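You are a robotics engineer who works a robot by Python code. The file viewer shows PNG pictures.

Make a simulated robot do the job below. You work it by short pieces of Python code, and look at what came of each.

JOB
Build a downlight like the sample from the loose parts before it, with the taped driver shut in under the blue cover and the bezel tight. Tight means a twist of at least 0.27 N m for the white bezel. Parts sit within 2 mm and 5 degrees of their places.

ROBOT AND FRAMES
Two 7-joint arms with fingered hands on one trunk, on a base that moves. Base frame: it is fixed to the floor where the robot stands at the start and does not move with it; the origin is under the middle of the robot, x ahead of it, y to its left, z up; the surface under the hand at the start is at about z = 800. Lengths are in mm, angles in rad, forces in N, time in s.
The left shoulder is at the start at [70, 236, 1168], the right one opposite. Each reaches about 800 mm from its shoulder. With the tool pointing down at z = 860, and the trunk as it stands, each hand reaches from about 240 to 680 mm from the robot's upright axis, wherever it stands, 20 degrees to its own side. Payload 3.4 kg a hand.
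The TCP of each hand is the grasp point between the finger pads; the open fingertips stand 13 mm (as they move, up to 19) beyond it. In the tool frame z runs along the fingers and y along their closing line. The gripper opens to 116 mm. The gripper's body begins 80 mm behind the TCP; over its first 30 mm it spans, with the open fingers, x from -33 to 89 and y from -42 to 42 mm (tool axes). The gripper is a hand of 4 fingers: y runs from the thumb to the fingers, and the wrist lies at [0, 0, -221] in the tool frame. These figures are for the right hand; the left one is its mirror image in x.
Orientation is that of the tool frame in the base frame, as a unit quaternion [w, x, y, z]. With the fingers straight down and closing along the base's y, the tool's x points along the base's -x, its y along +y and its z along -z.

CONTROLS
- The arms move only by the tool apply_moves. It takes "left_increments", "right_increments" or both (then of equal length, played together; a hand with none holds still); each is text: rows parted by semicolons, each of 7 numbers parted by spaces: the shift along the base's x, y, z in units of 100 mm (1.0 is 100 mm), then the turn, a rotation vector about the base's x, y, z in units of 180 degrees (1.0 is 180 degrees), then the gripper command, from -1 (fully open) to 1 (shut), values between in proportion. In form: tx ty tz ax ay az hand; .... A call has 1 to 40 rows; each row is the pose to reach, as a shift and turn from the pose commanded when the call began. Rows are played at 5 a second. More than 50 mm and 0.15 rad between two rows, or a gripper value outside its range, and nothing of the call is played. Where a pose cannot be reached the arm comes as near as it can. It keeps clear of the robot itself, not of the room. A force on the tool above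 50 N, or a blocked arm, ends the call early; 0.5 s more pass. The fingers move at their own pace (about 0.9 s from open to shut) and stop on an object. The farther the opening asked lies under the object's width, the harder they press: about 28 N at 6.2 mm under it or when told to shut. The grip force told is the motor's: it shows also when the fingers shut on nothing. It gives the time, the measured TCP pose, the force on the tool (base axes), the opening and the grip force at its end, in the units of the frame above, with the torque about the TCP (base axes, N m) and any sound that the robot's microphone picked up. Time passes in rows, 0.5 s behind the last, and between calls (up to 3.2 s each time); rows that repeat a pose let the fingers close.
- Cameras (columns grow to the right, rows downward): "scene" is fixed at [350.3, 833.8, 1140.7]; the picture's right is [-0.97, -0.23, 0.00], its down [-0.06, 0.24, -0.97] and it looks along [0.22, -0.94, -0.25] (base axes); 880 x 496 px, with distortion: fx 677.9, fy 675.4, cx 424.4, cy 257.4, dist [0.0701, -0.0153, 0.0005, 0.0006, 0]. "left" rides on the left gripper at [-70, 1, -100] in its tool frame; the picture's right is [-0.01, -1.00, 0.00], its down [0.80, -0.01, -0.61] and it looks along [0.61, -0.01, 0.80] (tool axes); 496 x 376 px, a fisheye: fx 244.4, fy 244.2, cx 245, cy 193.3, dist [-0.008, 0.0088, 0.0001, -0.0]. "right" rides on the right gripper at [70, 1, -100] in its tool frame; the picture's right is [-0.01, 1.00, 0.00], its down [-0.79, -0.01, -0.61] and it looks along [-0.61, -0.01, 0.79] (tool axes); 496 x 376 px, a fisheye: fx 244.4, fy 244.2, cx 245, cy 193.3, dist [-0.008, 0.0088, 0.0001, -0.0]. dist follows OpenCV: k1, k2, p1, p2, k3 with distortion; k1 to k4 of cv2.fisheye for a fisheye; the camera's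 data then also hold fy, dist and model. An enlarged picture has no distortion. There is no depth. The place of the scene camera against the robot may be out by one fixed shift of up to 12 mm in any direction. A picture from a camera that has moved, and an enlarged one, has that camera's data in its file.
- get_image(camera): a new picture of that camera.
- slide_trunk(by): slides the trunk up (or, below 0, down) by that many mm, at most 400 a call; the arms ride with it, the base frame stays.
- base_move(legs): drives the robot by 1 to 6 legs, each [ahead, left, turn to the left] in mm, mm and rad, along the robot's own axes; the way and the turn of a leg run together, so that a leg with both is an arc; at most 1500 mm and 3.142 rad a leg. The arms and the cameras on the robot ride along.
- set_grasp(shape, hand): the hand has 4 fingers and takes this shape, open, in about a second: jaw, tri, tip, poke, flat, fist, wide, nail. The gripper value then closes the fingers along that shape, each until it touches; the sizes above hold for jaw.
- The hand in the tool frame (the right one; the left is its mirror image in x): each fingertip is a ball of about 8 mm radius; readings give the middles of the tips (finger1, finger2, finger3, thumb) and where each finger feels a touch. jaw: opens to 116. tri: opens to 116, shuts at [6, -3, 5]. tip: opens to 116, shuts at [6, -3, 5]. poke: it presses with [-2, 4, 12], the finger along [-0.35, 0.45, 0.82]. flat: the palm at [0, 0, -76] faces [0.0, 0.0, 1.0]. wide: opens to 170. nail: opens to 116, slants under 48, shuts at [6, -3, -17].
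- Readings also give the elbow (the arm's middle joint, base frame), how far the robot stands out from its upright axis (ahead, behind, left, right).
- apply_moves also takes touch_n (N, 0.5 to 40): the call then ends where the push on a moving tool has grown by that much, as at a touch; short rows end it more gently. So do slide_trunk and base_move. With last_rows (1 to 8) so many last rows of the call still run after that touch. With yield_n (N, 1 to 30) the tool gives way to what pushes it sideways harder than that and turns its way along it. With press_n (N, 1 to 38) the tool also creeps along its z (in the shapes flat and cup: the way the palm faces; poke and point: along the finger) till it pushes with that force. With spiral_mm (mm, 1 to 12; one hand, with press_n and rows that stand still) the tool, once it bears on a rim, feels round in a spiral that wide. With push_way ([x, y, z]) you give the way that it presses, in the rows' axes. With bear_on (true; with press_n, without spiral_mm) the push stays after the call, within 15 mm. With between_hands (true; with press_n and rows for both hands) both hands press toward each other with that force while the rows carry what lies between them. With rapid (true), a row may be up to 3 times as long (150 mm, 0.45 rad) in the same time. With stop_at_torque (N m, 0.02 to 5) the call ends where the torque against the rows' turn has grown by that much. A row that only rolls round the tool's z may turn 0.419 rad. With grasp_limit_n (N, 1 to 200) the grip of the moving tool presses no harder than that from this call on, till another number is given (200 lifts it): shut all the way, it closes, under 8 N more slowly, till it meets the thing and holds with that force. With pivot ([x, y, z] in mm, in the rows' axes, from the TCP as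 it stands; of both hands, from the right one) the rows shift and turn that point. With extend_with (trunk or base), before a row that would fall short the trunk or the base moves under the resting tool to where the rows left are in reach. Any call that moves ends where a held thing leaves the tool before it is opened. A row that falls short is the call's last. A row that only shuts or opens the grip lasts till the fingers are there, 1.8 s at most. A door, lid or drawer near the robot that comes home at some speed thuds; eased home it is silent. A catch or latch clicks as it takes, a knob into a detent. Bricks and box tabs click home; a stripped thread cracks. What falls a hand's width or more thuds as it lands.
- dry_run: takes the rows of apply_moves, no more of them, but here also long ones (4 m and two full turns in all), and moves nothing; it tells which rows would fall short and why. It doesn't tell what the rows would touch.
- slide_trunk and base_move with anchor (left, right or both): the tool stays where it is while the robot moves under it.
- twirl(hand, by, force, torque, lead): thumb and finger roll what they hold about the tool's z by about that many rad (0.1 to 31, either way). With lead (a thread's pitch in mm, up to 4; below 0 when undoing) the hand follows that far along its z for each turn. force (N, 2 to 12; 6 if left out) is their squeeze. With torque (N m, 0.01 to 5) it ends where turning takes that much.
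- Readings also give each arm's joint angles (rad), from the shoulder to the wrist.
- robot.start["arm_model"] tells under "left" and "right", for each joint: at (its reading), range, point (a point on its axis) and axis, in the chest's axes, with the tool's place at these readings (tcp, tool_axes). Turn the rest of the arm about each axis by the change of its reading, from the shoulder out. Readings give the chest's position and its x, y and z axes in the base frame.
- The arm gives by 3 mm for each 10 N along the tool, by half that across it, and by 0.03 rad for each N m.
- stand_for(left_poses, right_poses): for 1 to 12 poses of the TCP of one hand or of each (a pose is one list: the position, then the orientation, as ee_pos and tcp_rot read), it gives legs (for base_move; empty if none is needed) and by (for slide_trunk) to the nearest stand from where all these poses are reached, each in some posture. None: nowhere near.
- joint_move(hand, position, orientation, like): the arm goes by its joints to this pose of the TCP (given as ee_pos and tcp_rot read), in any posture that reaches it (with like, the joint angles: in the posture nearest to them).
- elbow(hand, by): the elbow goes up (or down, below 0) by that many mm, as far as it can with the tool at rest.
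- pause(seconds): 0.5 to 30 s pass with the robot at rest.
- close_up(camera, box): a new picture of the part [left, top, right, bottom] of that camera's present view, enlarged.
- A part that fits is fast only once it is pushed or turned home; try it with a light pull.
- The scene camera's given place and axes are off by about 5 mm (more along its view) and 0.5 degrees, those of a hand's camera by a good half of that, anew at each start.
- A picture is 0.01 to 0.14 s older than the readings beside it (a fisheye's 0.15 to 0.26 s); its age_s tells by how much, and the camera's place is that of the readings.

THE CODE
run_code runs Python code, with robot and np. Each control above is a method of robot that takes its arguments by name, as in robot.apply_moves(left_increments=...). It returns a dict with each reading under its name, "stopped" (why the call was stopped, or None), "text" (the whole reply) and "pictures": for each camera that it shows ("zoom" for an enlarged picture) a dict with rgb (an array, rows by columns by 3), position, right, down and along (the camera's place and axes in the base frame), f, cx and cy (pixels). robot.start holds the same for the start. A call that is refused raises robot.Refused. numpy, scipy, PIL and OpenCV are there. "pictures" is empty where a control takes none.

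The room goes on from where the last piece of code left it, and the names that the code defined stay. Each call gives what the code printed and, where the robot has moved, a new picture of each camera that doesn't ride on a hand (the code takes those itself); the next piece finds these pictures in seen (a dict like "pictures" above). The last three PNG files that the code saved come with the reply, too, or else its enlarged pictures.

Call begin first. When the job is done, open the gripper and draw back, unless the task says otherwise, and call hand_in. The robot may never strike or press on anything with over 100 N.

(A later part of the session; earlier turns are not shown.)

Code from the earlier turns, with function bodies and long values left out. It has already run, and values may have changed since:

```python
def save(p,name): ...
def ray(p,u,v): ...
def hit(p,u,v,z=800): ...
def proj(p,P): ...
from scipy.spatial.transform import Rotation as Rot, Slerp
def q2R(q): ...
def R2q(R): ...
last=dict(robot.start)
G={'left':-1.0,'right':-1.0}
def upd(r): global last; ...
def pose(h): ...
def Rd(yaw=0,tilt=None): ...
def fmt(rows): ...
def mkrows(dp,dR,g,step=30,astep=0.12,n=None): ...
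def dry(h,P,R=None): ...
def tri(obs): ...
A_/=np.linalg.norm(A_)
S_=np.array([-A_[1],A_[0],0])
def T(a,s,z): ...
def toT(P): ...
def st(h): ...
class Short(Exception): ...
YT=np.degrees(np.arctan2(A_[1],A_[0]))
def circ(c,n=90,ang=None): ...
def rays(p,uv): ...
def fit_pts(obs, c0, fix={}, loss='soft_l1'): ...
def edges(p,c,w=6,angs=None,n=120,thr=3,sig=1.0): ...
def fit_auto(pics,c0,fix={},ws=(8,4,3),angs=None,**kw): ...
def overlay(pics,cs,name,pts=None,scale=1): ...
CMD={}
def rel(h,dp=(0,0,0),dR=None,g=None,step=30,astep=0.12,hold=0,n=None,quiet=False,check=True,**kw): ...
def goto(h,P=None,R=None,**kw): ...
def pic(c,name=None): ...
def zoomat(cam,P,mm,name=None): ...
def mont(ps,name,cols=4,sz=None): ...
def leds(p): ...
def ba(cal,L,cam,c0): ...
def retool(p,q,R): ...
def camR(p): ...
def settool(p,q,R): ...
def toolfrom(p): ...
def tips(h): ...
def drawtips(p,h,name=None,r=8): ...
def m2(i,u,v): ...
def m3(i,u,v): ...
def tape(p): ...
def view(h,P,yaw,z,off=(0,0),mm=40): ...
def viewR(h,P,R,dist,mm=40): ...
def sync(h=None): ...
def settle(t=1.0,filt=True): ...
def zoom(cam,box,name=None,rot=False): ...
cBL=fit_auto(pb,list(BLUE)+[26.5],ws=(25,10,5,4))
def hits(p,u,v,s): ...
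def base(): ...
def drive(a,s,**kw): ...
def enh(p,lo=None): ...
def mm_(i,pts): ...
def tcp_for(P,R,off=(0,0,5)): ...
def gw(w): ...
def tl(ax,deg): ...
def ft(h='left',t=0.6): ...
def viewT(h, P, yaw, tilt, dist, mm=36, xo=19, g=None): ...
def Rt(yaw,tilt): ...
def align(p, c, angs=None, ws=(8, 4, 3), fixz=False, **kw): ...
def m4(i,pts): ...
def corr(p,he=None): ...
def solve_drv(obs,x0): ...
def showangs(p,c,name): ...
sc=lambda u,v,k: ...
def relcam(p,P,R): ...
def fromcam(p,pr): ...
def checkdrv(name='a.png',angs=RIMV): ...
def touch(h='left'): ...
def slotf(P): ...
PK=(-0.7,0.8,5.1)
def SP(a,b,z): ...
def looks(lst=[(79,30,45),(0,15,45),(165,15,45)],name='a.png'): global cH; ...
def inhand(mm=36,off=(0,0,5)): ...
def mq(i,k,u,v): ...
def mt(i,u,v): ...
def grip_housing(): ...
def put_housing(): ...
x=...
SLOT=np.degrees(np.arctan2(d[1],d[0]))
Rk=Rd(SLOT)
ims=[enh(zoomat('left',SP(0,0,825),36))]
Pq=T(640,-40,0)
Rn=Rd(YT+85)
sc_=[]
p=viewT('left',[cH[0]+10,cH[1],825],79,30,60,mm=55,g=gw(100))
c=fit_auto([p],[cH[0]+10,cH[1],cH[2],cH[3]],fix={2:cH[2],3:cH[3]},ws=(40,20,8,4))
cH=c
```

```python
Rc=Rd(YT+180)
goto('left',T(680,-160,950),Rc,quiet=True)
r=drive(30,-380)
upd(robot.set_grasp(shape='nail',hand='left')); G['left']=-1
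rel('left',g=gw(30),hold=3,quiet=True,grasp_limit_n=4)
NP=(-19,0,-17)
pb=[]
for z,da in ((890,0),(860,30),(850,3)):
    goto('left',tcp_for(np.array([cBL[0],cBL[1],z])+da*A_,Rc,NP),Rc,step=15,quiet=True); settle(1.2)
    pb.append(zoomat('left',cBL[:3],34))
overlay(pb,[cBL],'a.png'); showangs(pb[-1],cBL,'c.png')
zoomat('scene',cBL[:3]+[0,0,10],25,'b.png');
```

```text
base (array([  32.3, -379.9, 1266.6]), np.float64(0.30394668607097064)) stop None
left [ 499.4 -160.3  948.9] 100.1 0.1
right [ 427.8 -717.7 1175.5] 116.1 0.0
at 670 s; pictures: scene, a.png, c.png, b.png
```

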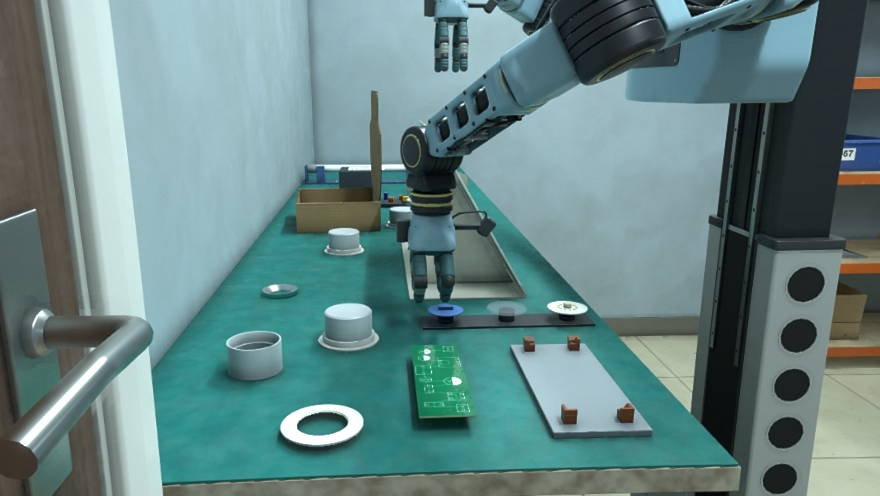

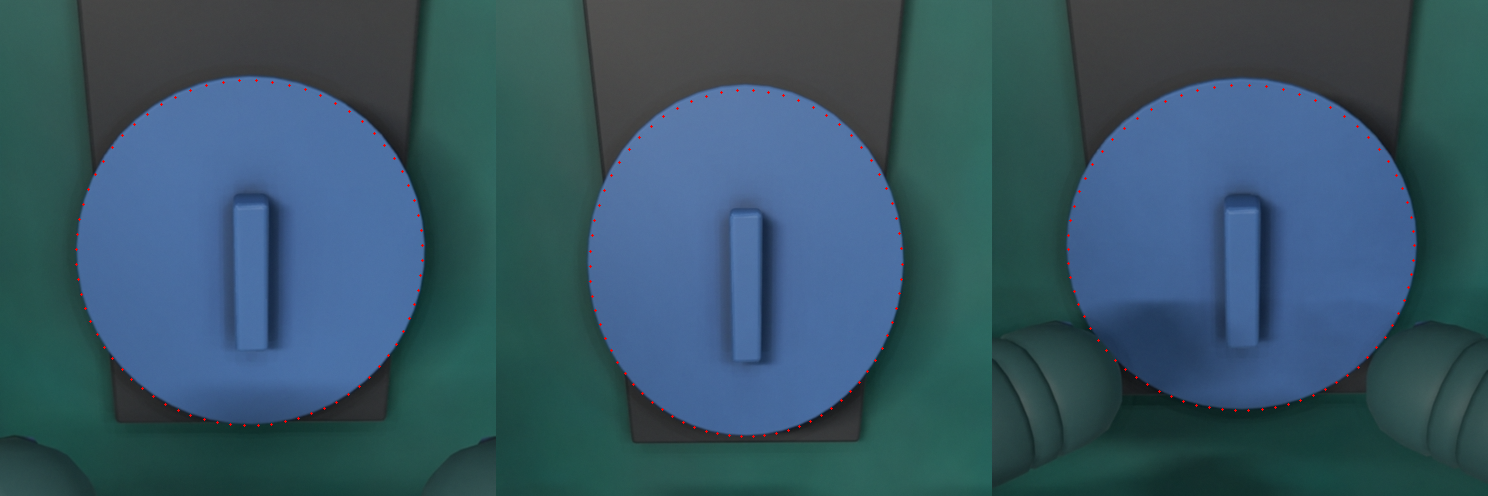

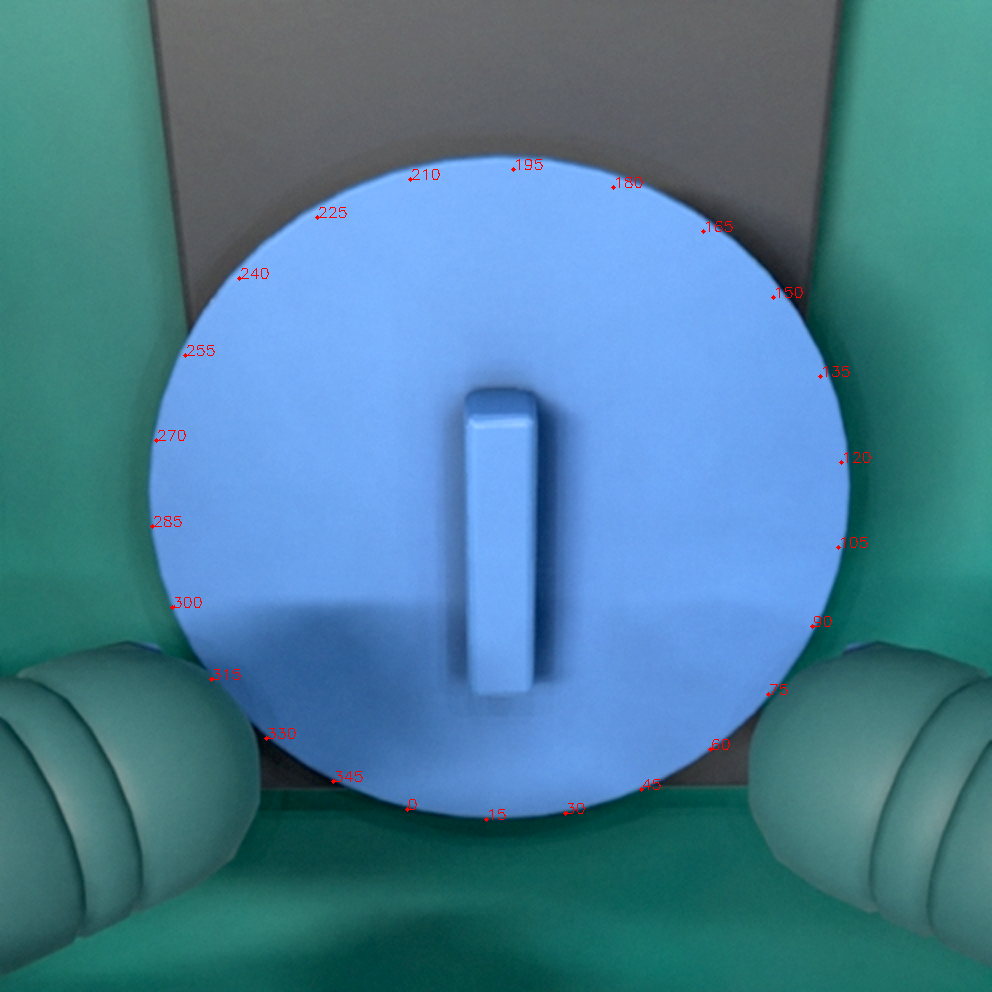

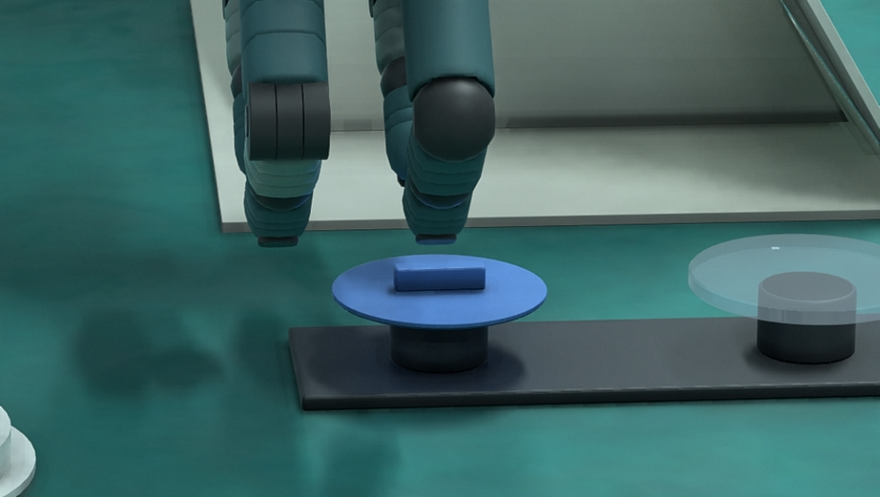

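```python
c=fit_auto(pb,cBL,ws=(10,5,4)); c1=fit_auto(pb[-1:],c,fix={2:c[2],3:c[3]},ws=(5,4)); cBL=c
rel('left',g=gw(12),hold=3,quiet=True)
gp=np.array([c1[0],c1[1],836.])+3*A_
goto('left',tcp_for(gp,Rc,NP),Rc,step=4,quiet=True); settle()
p=zoomat('left',cBL[:3],34); overlay([p],[c1],'a.png',scale=1.5)
for i in range(14):
    rel('left',(0,0,-0.6),quiet=True); f,_=ft()
    if f[2]>0.7: break
print(CMD['left'][0]+Rc.apply(NP),f,touch())
p=zoomat('left',cBL[:3],34); overlay([p],[c1],'c.png',scale=1.5); zoomat('scene',cBL[:3]+[0,0,10],25,'b.png');
```

```text
circle [527.02 -84.32 821.54  26.03] T [ 479.9 -233.5  821.5] err 0.08 [120, 120, 120]
circle [526.93 -84.32 821.54  26.03] T [ 479.8 -233.5  821.5] err 0.04 [120]
[529.66174811 -83.31919954 829.22      ] [-0.16  0.05  1.24] [[-21.3, 11.2, -8.8], None, None, [-21.5, -11.0, -8.7]]
at 686 s; pictures: scene, a.png, c.png, b.png
```

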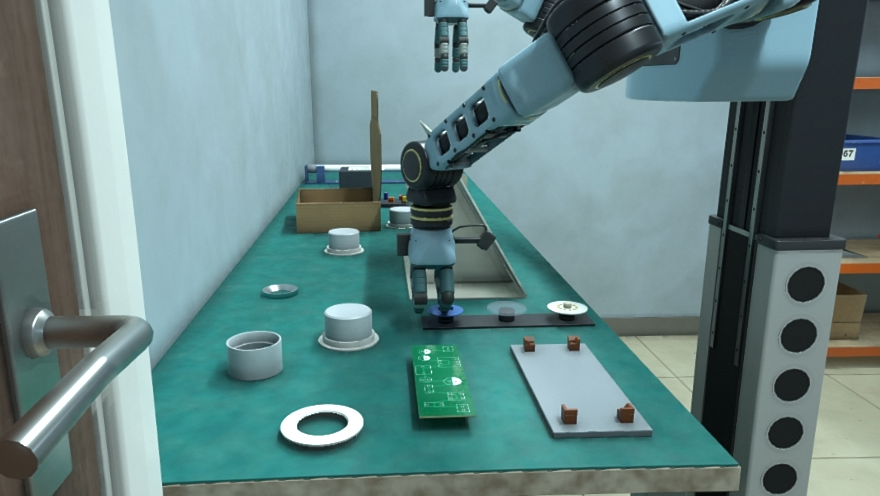

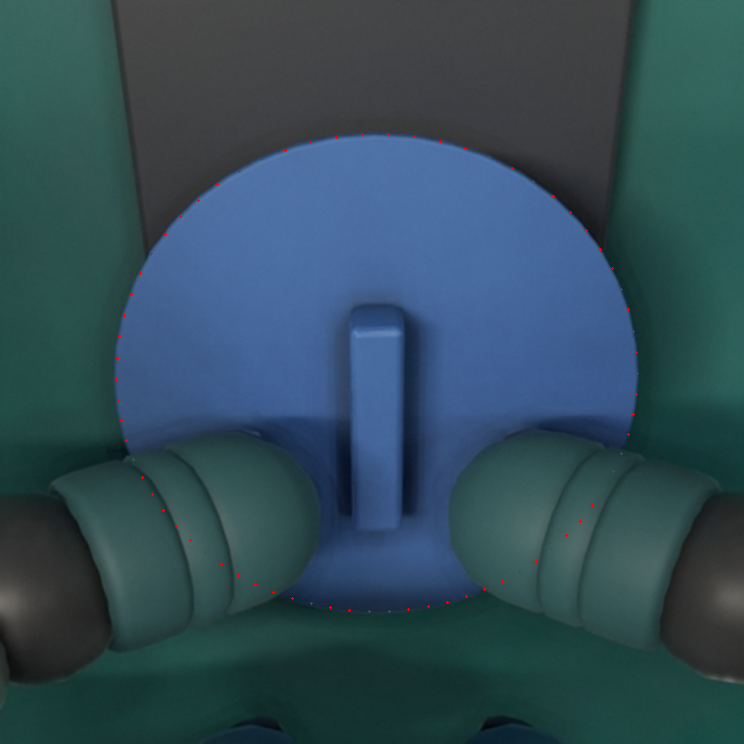

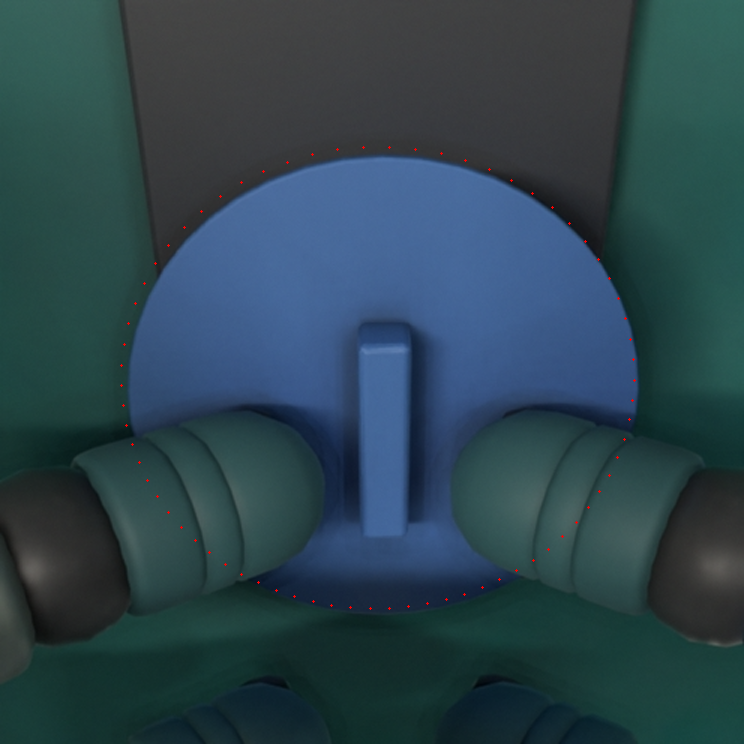

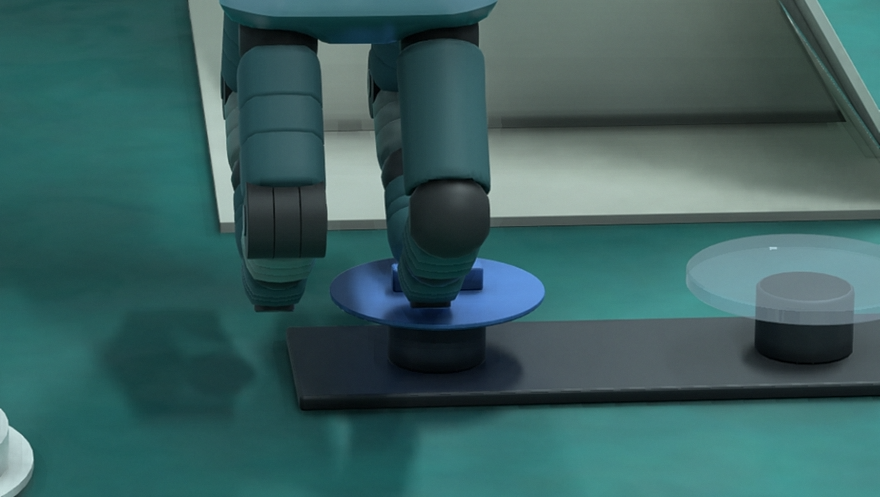

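```python
r=rel('left',g=1.0,hold=5,grasp_limit_n=5); print(last['left_fingertips'],last['left_mean force'])
p1=zoomat('left',cBL[:3],34)
rel('left',(0,0,5),step=1); settle(2); print(last['left_fingertips'],touch())
p2=zoomat('left',cBL[:3]+[0,0,5],34)
mont([p1,p2],'a.png'); zoomat('scene',cBL[:3]+[0,0,10],25,'b.png');
```

```text
left pos [547.  -77.8 813.2] z [ 0.004  0.003 -1.   ] y [ 0.291 -0.957 -0.001] F [0.6, -0.1, 0.9] T [-0.01, 0.02, 0.04] w 0.0 gf 5.5 stop None
   ! left_touch: [[-18.3, 3.7, -14.9], -, -, [-18.9, -1.1, -15.4]]
[[-18.5, 9.0, -17.6], [19.3, 5.7, -18.5], [18.8, -5.4, -19.2], [-18.5, -5.4, -18.2]] [0.05, 0.16, 1.47]
left pos [547.8 -77.6 817.7] z [ 0.005  0.005 -1.   ] y [ 0.291 -0.957 -0.003] F [0.9, -0.5, 0.5] T [0.0, 0.03, -0.01] w 0.0 gf 5.2 stop None
   ! left_touch: [[-18.4, 2.8, -11.5], -, -, [-17.2, -1.1, -12.8]]
[[-19.4, 7.3, -18.3], [18.8, 5.7, -18.2], [18.7, -6.4, -18.0], [-18.9, -5.0, -18.5]] [[-17.4, 3.7, -10.8], None, None, [-18.4, -1.0, -11.4]]
at 691 s; pictures: scene, a.png, b.png
```

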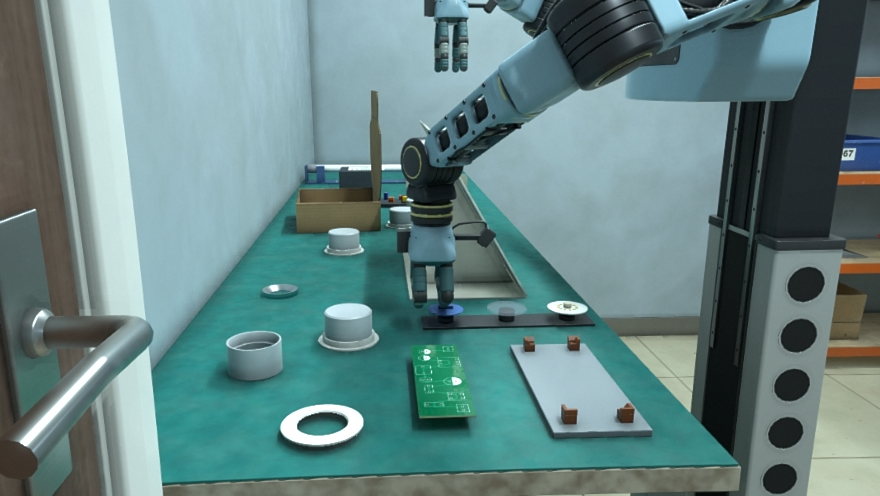

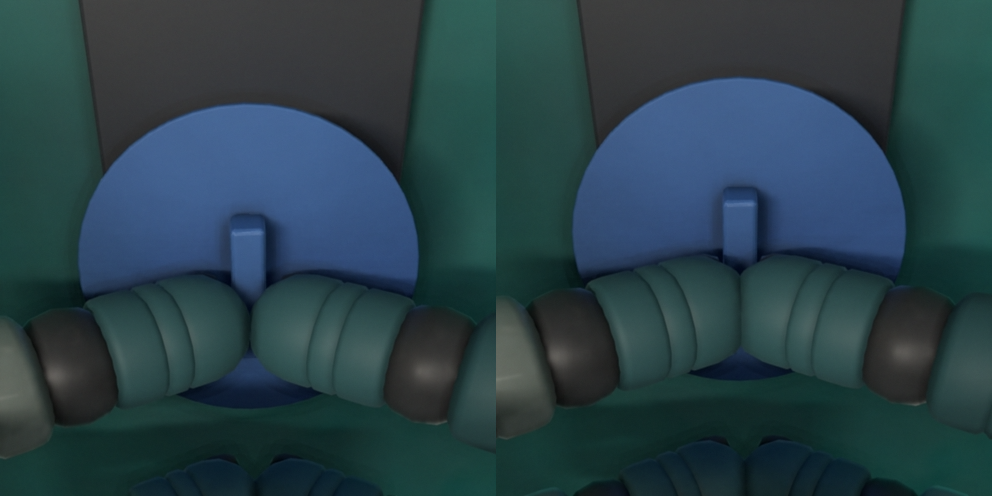

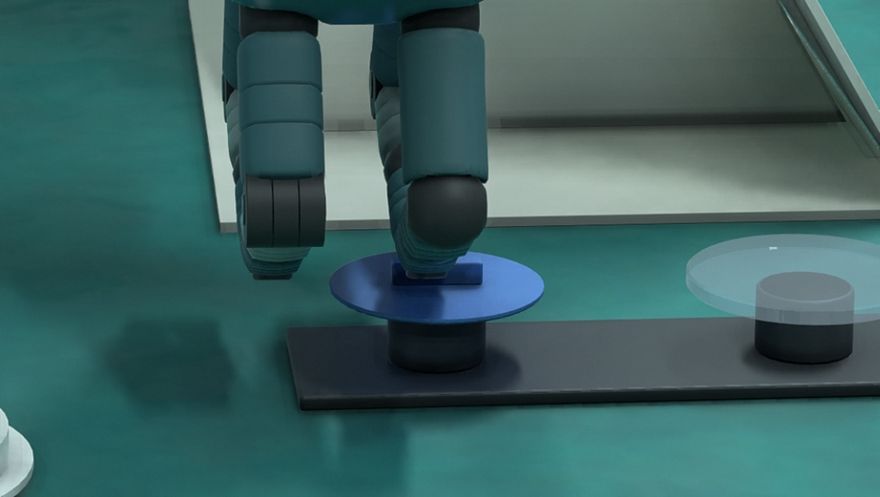

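```python
def coverpose(z=825):
    p=zoomat('left',[cBL[0],cBL[1],z],34); s=zoomat('scene',cBL[:3]+[0,0,10],25)
    c=fit_auto([p,s],[cBL[0],cBL[1],z,26.03,0,0],fix={3:26.03},ws=(14,7,4),angs=[[(120,275)],[(-20,50),(140,230)]])
    return p,s,c
for i in range(3):
    settle(4); print(touch(),last['left_fingertips'][0],last['left_fingertips'][3]); p,s,c=coverpose(823)
overlay([p,s],[c],'a.png')
```

```text
[[-18.1, 3.1, -10.7], None, None, [-18.1, -0.5, -10.9]] [-19.4, 7.3, -18.3] [-18.9, -5.0, -18.5]
circle [527.55 -84.89 822.55  26.03   0.01   0.02] T [ 480.3 -234.2  822.5] err 0.26 [51, 50]
[[-17.4, 3.5, -11.4], None, None, [-17.9, -0.8, -11.6]] [-18.4, 7.0, -17.1] [-18.9, -5.0, -18.5]
circle [527.38 -84.72 822.69  26.03  -0.02   0.11] T [ 480.2 -234.   822.7] err 0.19 [51, 49]
[[-17.8, 3.1, -10.9], None, None, [-18.2, -1.6, -10.6]] [-18.4, 7.0, -17.1] [-18.9, -5.0, -18.5]
circle [527.41 -84.71 822.41  26.03  -0.01   0.09] T [ 480.2 -234.   822.4] err 0.24 [51, 51]
at 703 s; pictures: scene, a.png
```

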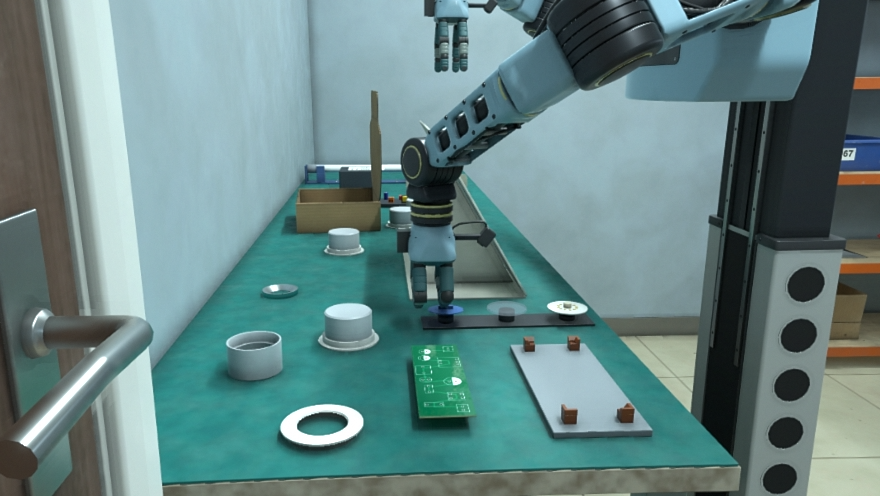

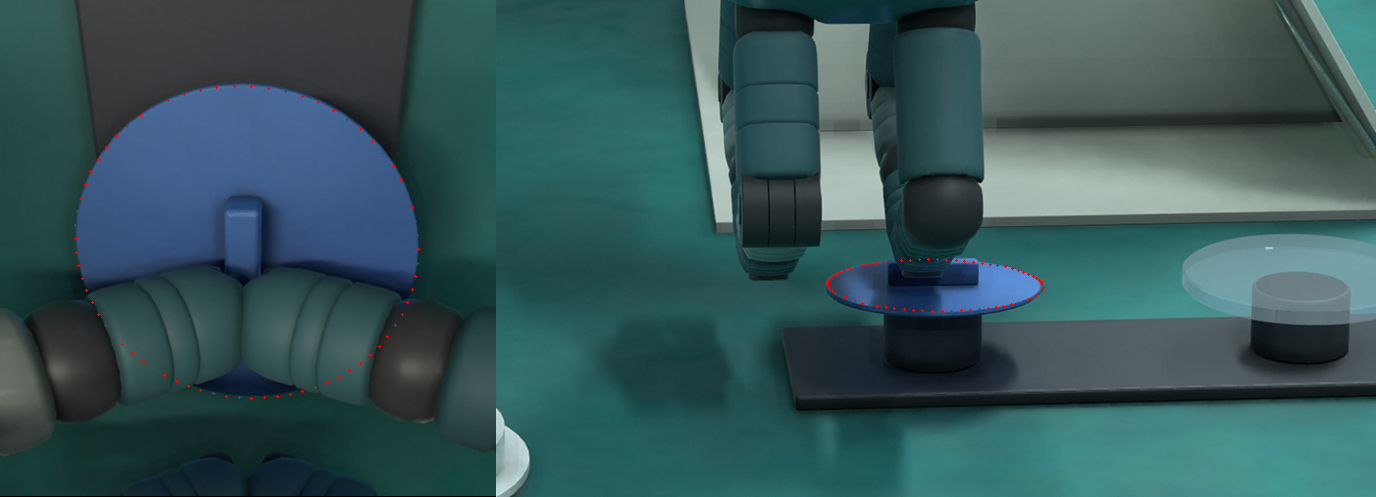

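```python
rel('left',(0,0,-2.5),step=1,quiet=True); settle(0.5)
rel('left',g=gw(16),hold=3,quiet=True)
rel('left',(0,0,40),step=6,quiet=True); settle()
p=zoomat('left',cBL[:3],34); c1=fit_auto([p],cBL,fix={2:cBL[2],3:cBL[3]},ws=(12,5,4))
Rc=Rd(YT+90)
pb=[p]
for z,ds in ((870,0),(855,-25),(848,0)):
    goto('left',tcp_for(np.array([c1[0],c1[1],z])+ds*S_,Rc,NP),Rc,step=15,g=gw(24),quiet=True); settle(1.2)
    pb.append(zoomat('left',cBL[:3],34))
c=fit_auto(pb,c1,ws=(8,5,4)); c1=fit_auto(pb[-1:],c,fix={2:c[2],3:c[3]},ws=(5,4))
overlay(pb[-1:],[c1],'a.png',scale=2); zoomat('scene',cBL[:3]+[0,0,10],25,'b.png');
```

```text
circle [528.   -85.14 821.54  26.03] T [ 480.6 -234.6  821.5] err 0.08 [120]
circle [528.04 -85.09 821.41  26.09] T [ 480.7 -234.6  821.4] err 0.12 [120, 120, 78, 52]
circle [527.31 -84.66 821.41  26.09] T [ 480.1 -233.9  821.4] err 0.05 [97]
at 717 s; pictures: scene, a.png, b.png
```

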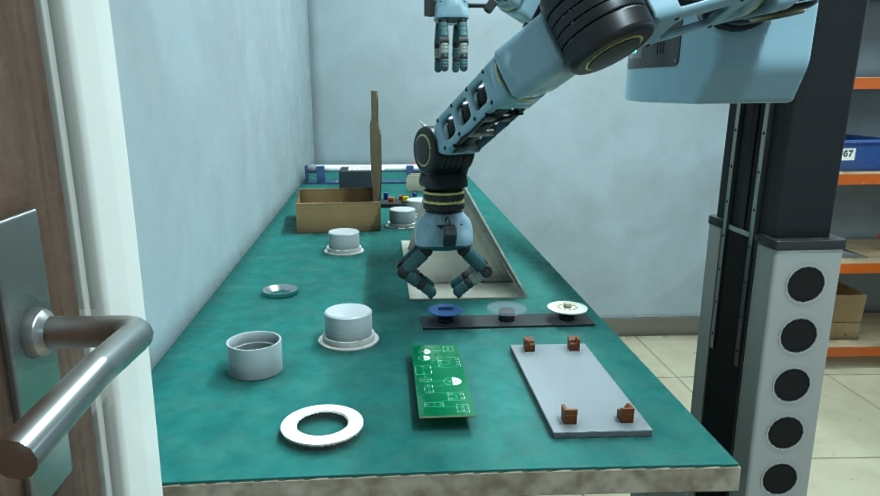

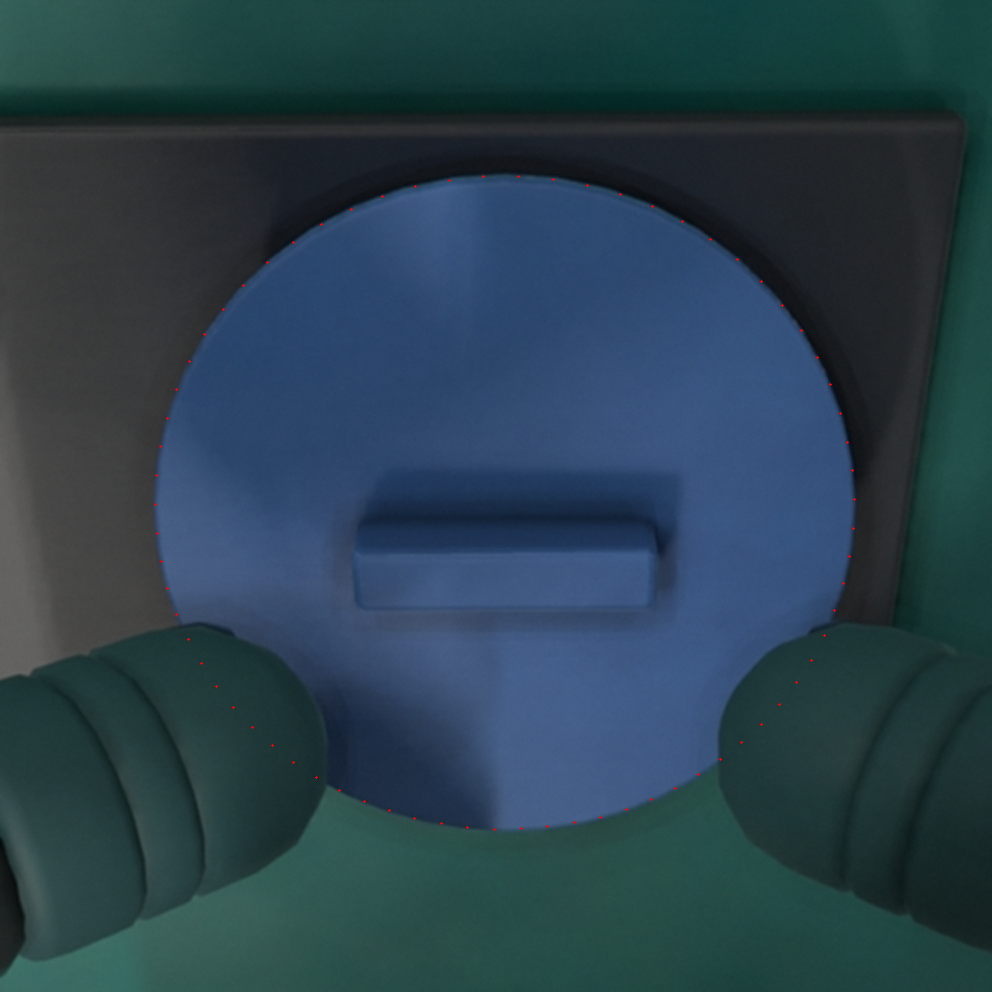

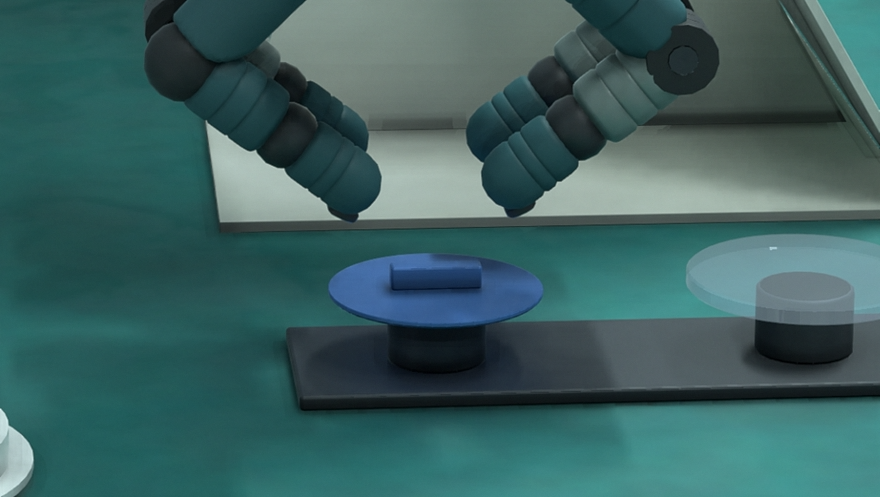

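```python
cBL=np.array([c1[0],c1[1],821.45,26.05])
rel('left',g=gw(22),hold=3,quiet=True)
goto('left',tcp_for(np.array([c1[0],c1[1],834])-0.5*S_,Rc,NP),Rc,step=3,quiet=True); settle()
p=zoomat('left',cBL[:3],34); c1=fit_auto([p],cBL,fix={2:cBL[2],3:cBL[3]},ws=(8,4),angs=[[(20,190)]])
goto('left',tcp_for(np.array([c1[0],c1[1],833])-0.5*S_,Rc,NP),Rc,step=3,quiet=True); settle()
for i in range(14):
    rel('left',(0,0,-0.5),quiet=True); f,_=ft()
    if f[2]>0.6 or (touch() and sum(t is not None for t in touch())>1): break
print(CMD['left'][0]+Rc.apply(NP),f,touch())
p0=zoomat('left',cBL[:3],34)
r=rel('left',g=gw(4),hold=5,grasp_limit_n=5); print(last['left_fingertips'],last['left_mean force'])
p1=zoomat('left',cBL[:3],34); s1=zoomat('scene',cBL[:3]+[0,0,10],25)
rel('left',(0,0,6),step=1); settle(2); print(last['left_fingertips'],touch())
p2=zoomat('left',cBL[:3]+[0,0,5],34); s2=zoomat('scene',cBL[:3]+[0,0,10],25)
mont([p0,p1,p2],'a.png'); mont([s1,s2],'b.png')
```

```text
circle [528.18 -84.71 821.45  26.05] T [ 480.9 -234.2  821.4] err 0.03 [57]
[528.19535451 -85.19273079 829.49      ] [0.26 0.06 2.01] [[-16.9, 16.4, -9.1], None, None, [-20.2, -16.7, -8.7]]
left pos [ 533.1 -104.2  813.3] z [-0.002  0.004 -1.   ] y [-0.957 -0.29   0.001] F [-0.6, -0.2, 2.9] T [0.08, 0.04, -0.03] w 13.2 gf 5.2 stop None
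   ! left_touch: [[-19.0, 11.9, -13.9], -, -, [-19.0, -10.0, -13.8]]
[[-19.7, 16.2, -17.4], [19.2, 9.5, -18.6], [19.0, -11.3, -18.8], [-18.8, -16.0, -17.8]] [0.12, 0.28, 3.21]
left pos [ 534.3 -103.4  818. ] z [-0.002  0.001 -1.   ] y [-0.957 -0.29   0.001] F [-0.1, 0.2, 0.7] T [0.03, 0.05, -0.01] w 9.3 gf 4.8 stop None
   ! left_touch: [[-19.0, 12.1, -9.4], -, -, [-18.7, -10.0, -9.5]]
[[-18.8, 14.5, -18.1], [19.0, 8.1, -20.1], [18.9, -7.4, -19.1], [-19.3, -12.6, -17.7]] [[-19.1, 12.0, -8.8], None, None, [-19.0, -10.3, -9.3]]
at 734 s; pictures: scene, a.png, b.png
```

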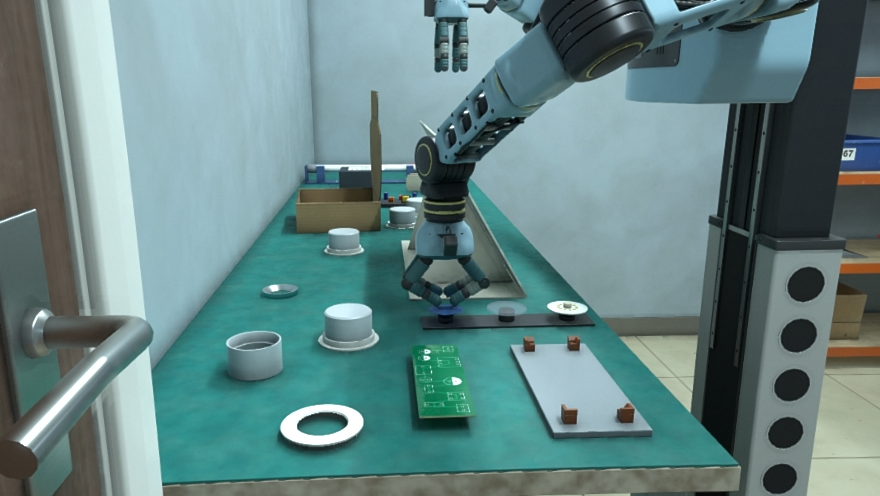

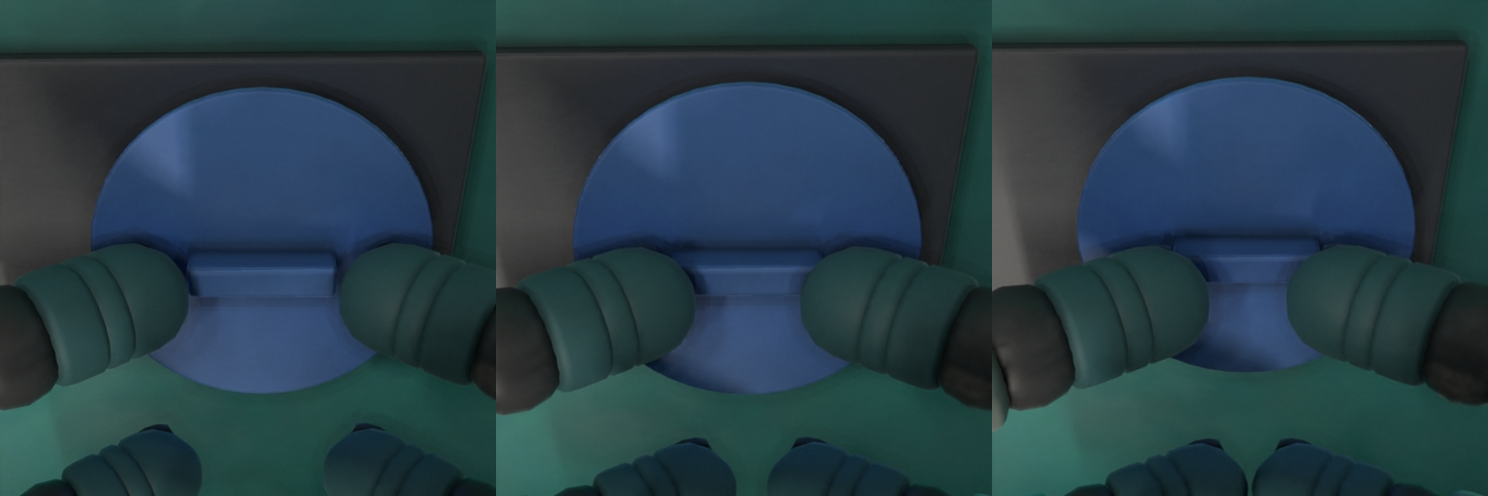

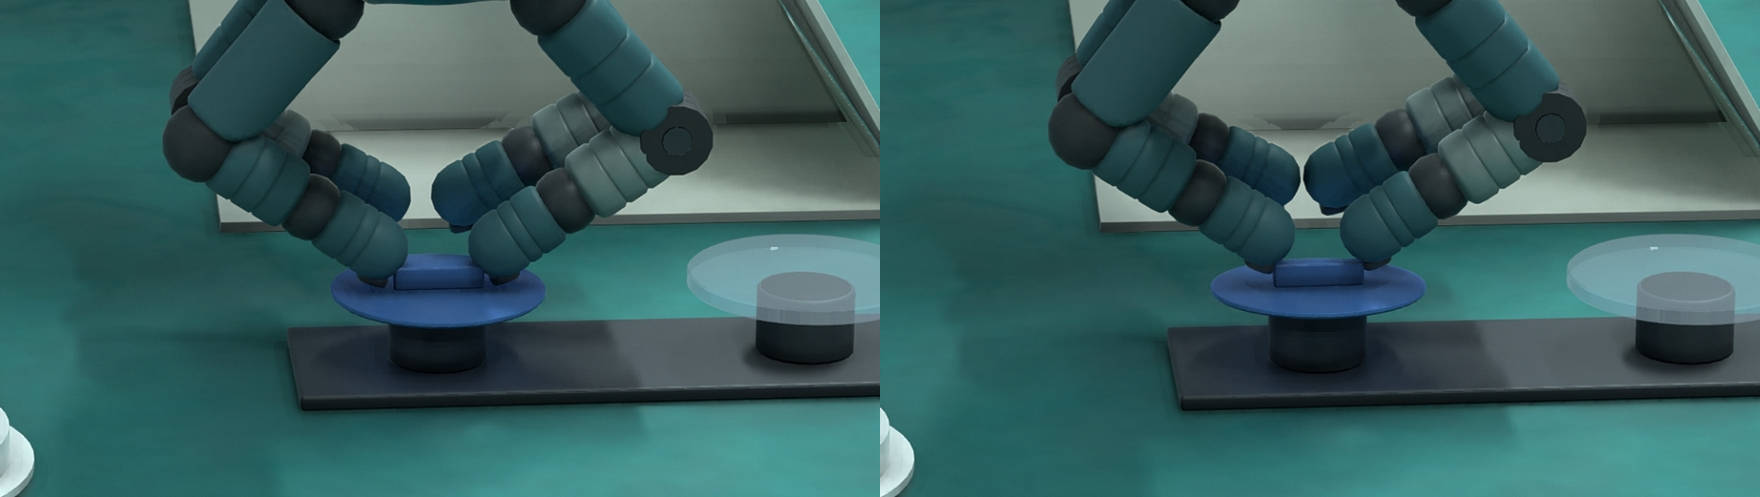

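```python
def coverpose(c0,angs=[[(15,195)],[(-20,230)]]):
    p=zoomat('left',c0[:3],34); s=zoomat('scene',np.array(c0[:3])+[0,0,8],25)
    c=fit_auto([p,s],c0,fix={3:26.05},ws=(14,7,4),angs=angs)
    return p,s,c
rel('left',(0,0,4),step=1,quiet=True)
c=np.array([cBL[0],cBL[1],826.5,26.05,0,0.08])
for i in range(3):
    settle(4); print(touch(),last['left_fingertips'][0],last['left_fingertips'][3],last['left_grasp_force']); p,s,c=coverpose(c); print(c[4:])
overlay([p,s],[c],'a.png')
```

```text
[[-18.8, 11.9, -8.7], None, None, [-18.3, -10.3, -9.2]] [-18.8, 14.5, -18.1] [-19.3, -12.6, -17.7] 5.4
circle [527.58 -83.98 826.47  26.05  -0.02   0.04] T [ 480.6 -233.4  826.5] err 0.06 [60, 83]
[-0.01742659  0.04217397]
[[-18.8, 12.2, -9.7], None, None, [-18.5, -9.1, -9.8]] [-18.8, 14.5, -18.1] [-19.3, -12.6, -17.7] 5.3
circle [527.56 -83.97 826.5   26.05  -0.02   0.04] T [ 480.5 -233.4  826.5] err 0.05 [60, 83]
[-0.01887389  0.04085269]
[[-19.3, 11.8, -8.3], None, None, [-19.2, -10.1, -9.2]] [-18.8, 14.5, -18.1] [-19.3, -12.6, -17.7] 4.4
circle [527.59 -83.97 826.49  26.05  -0.02   0.04] T [ 480.6 -233.4  826.5] err 0.04 [60, 83]
[-0.02063097  0.04143619]
at 747 s; pictures: scene, a.png
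```

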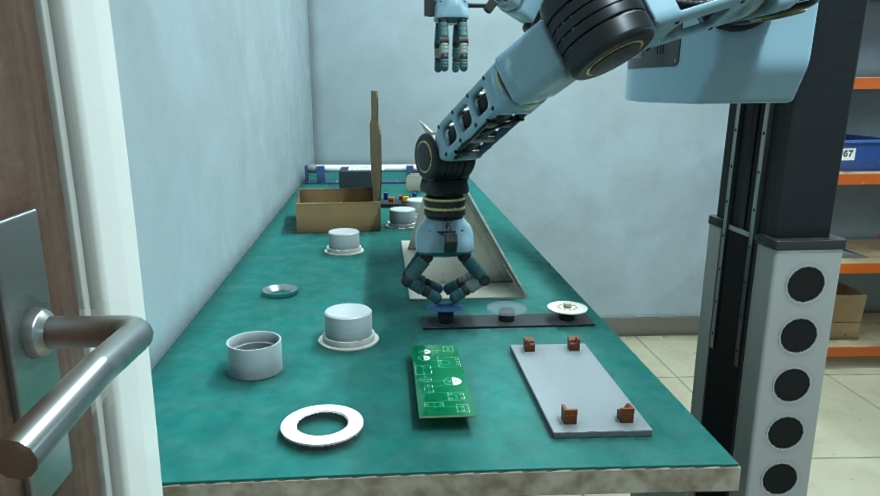

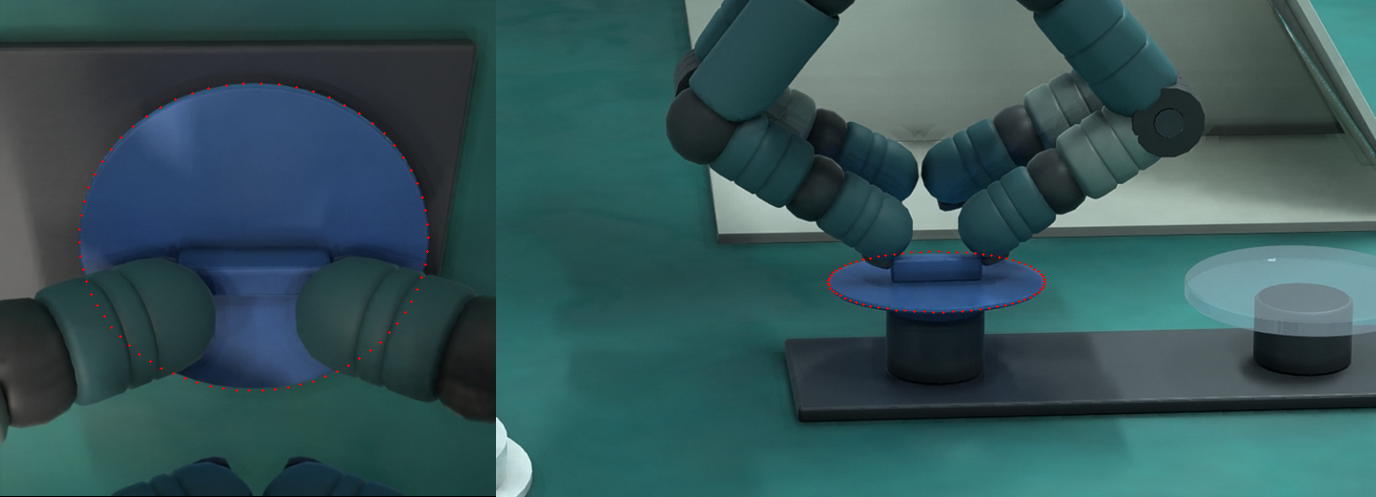

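```python
def toolrel(c,h='left'):
    q,R=CMD[h]; n=np.array([-c[4],-c[5],1.]) if len(c)>4 else np.array([0,0,1.]); n/=np.linalg.norm(n)
    return R.inv().apply(np.array(c[:3])-q),R.inv().apply(n)
def level(R,nt):
    n=R.apply(nt); ax=np.cross(n,[0,0,1.]); return Rot.from_rotvec(ax/np.linalg.norm(ax)*np.arcsin(np.linalg.norm(ax)))*R if np.linalg.norm(ax)>1e-6 else R
off,nt=toolrel(c); print(off,nt)
rel('left',(0,0,60),step=6,quiet=True)
Rl=level(Rc,nt)
goto('left',tcp_for(T(490,-120,890),Rl,off),Rl,step=8); 
r=drive(215,-380); print(touch())
goto('left',tcp_for([cH[0],cH[1],885],Rl,off),Rl,step=8,quiet=True)
goto('left',tcp_for([cH[0],cH[1],850],Rl,off),Rl,step=5); settle(1.2)
c=np.r_[CMD['left'][0]+Rl.apply(off),26.05,0,0]
p=zoomat('left',[cH[0],cH[1],840],42); s=zoomat('scene',[cH[0],cH[1],850],25)
overlay([p],[c,cH],'a.png',scale=2); overlay([s],[c,cH],'b.png',scale=1.5)
```

```text
[-20.37718729   0.04869163  -4.18290613] [ 0.04485951 -0.00682249 -0.99897001]
left pos [508.7   9.1 887.4] z [ 0.016 -0.039 -0.999] y [-0.957 -0.29  -0.004] F [-0.1, -0.6, 0.3] T [0.01, 0.01, 0.02] w 8.0 gf 4.6 stop None
   ! left_touch: [[-18.8, 11.8, -8.2], -, -, [-19.4, -9.7, -8.9]]
base (array([ 212.1, -379. , 1268.6]), np.float64(0.3005942086258221)) stop None
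left [ 670.5 -143.8  885.7] 7.9 5.1
right [ 606.2 -720.2 1175.4] 116.1 0.1
[[-19.2, 11.2, -7.7], None, None, [-19.5, -9.7, -9.3]]
left pos [724.4 114.2 846.7] z [ 0.017 -0.04  -0.999] y [-0.959 -0.284 -0.005] F [0.2, 0.5, -0.6] T [0.02, 0.01, 0.0] w 8.3 gf 5.6 stop None
   ! left_touch: [[-19.2, 12.2, -8.9], -, -, [-18.3, -10.0, -9.0]]
at 762 s; pictures: scene, a.png, b.png
```

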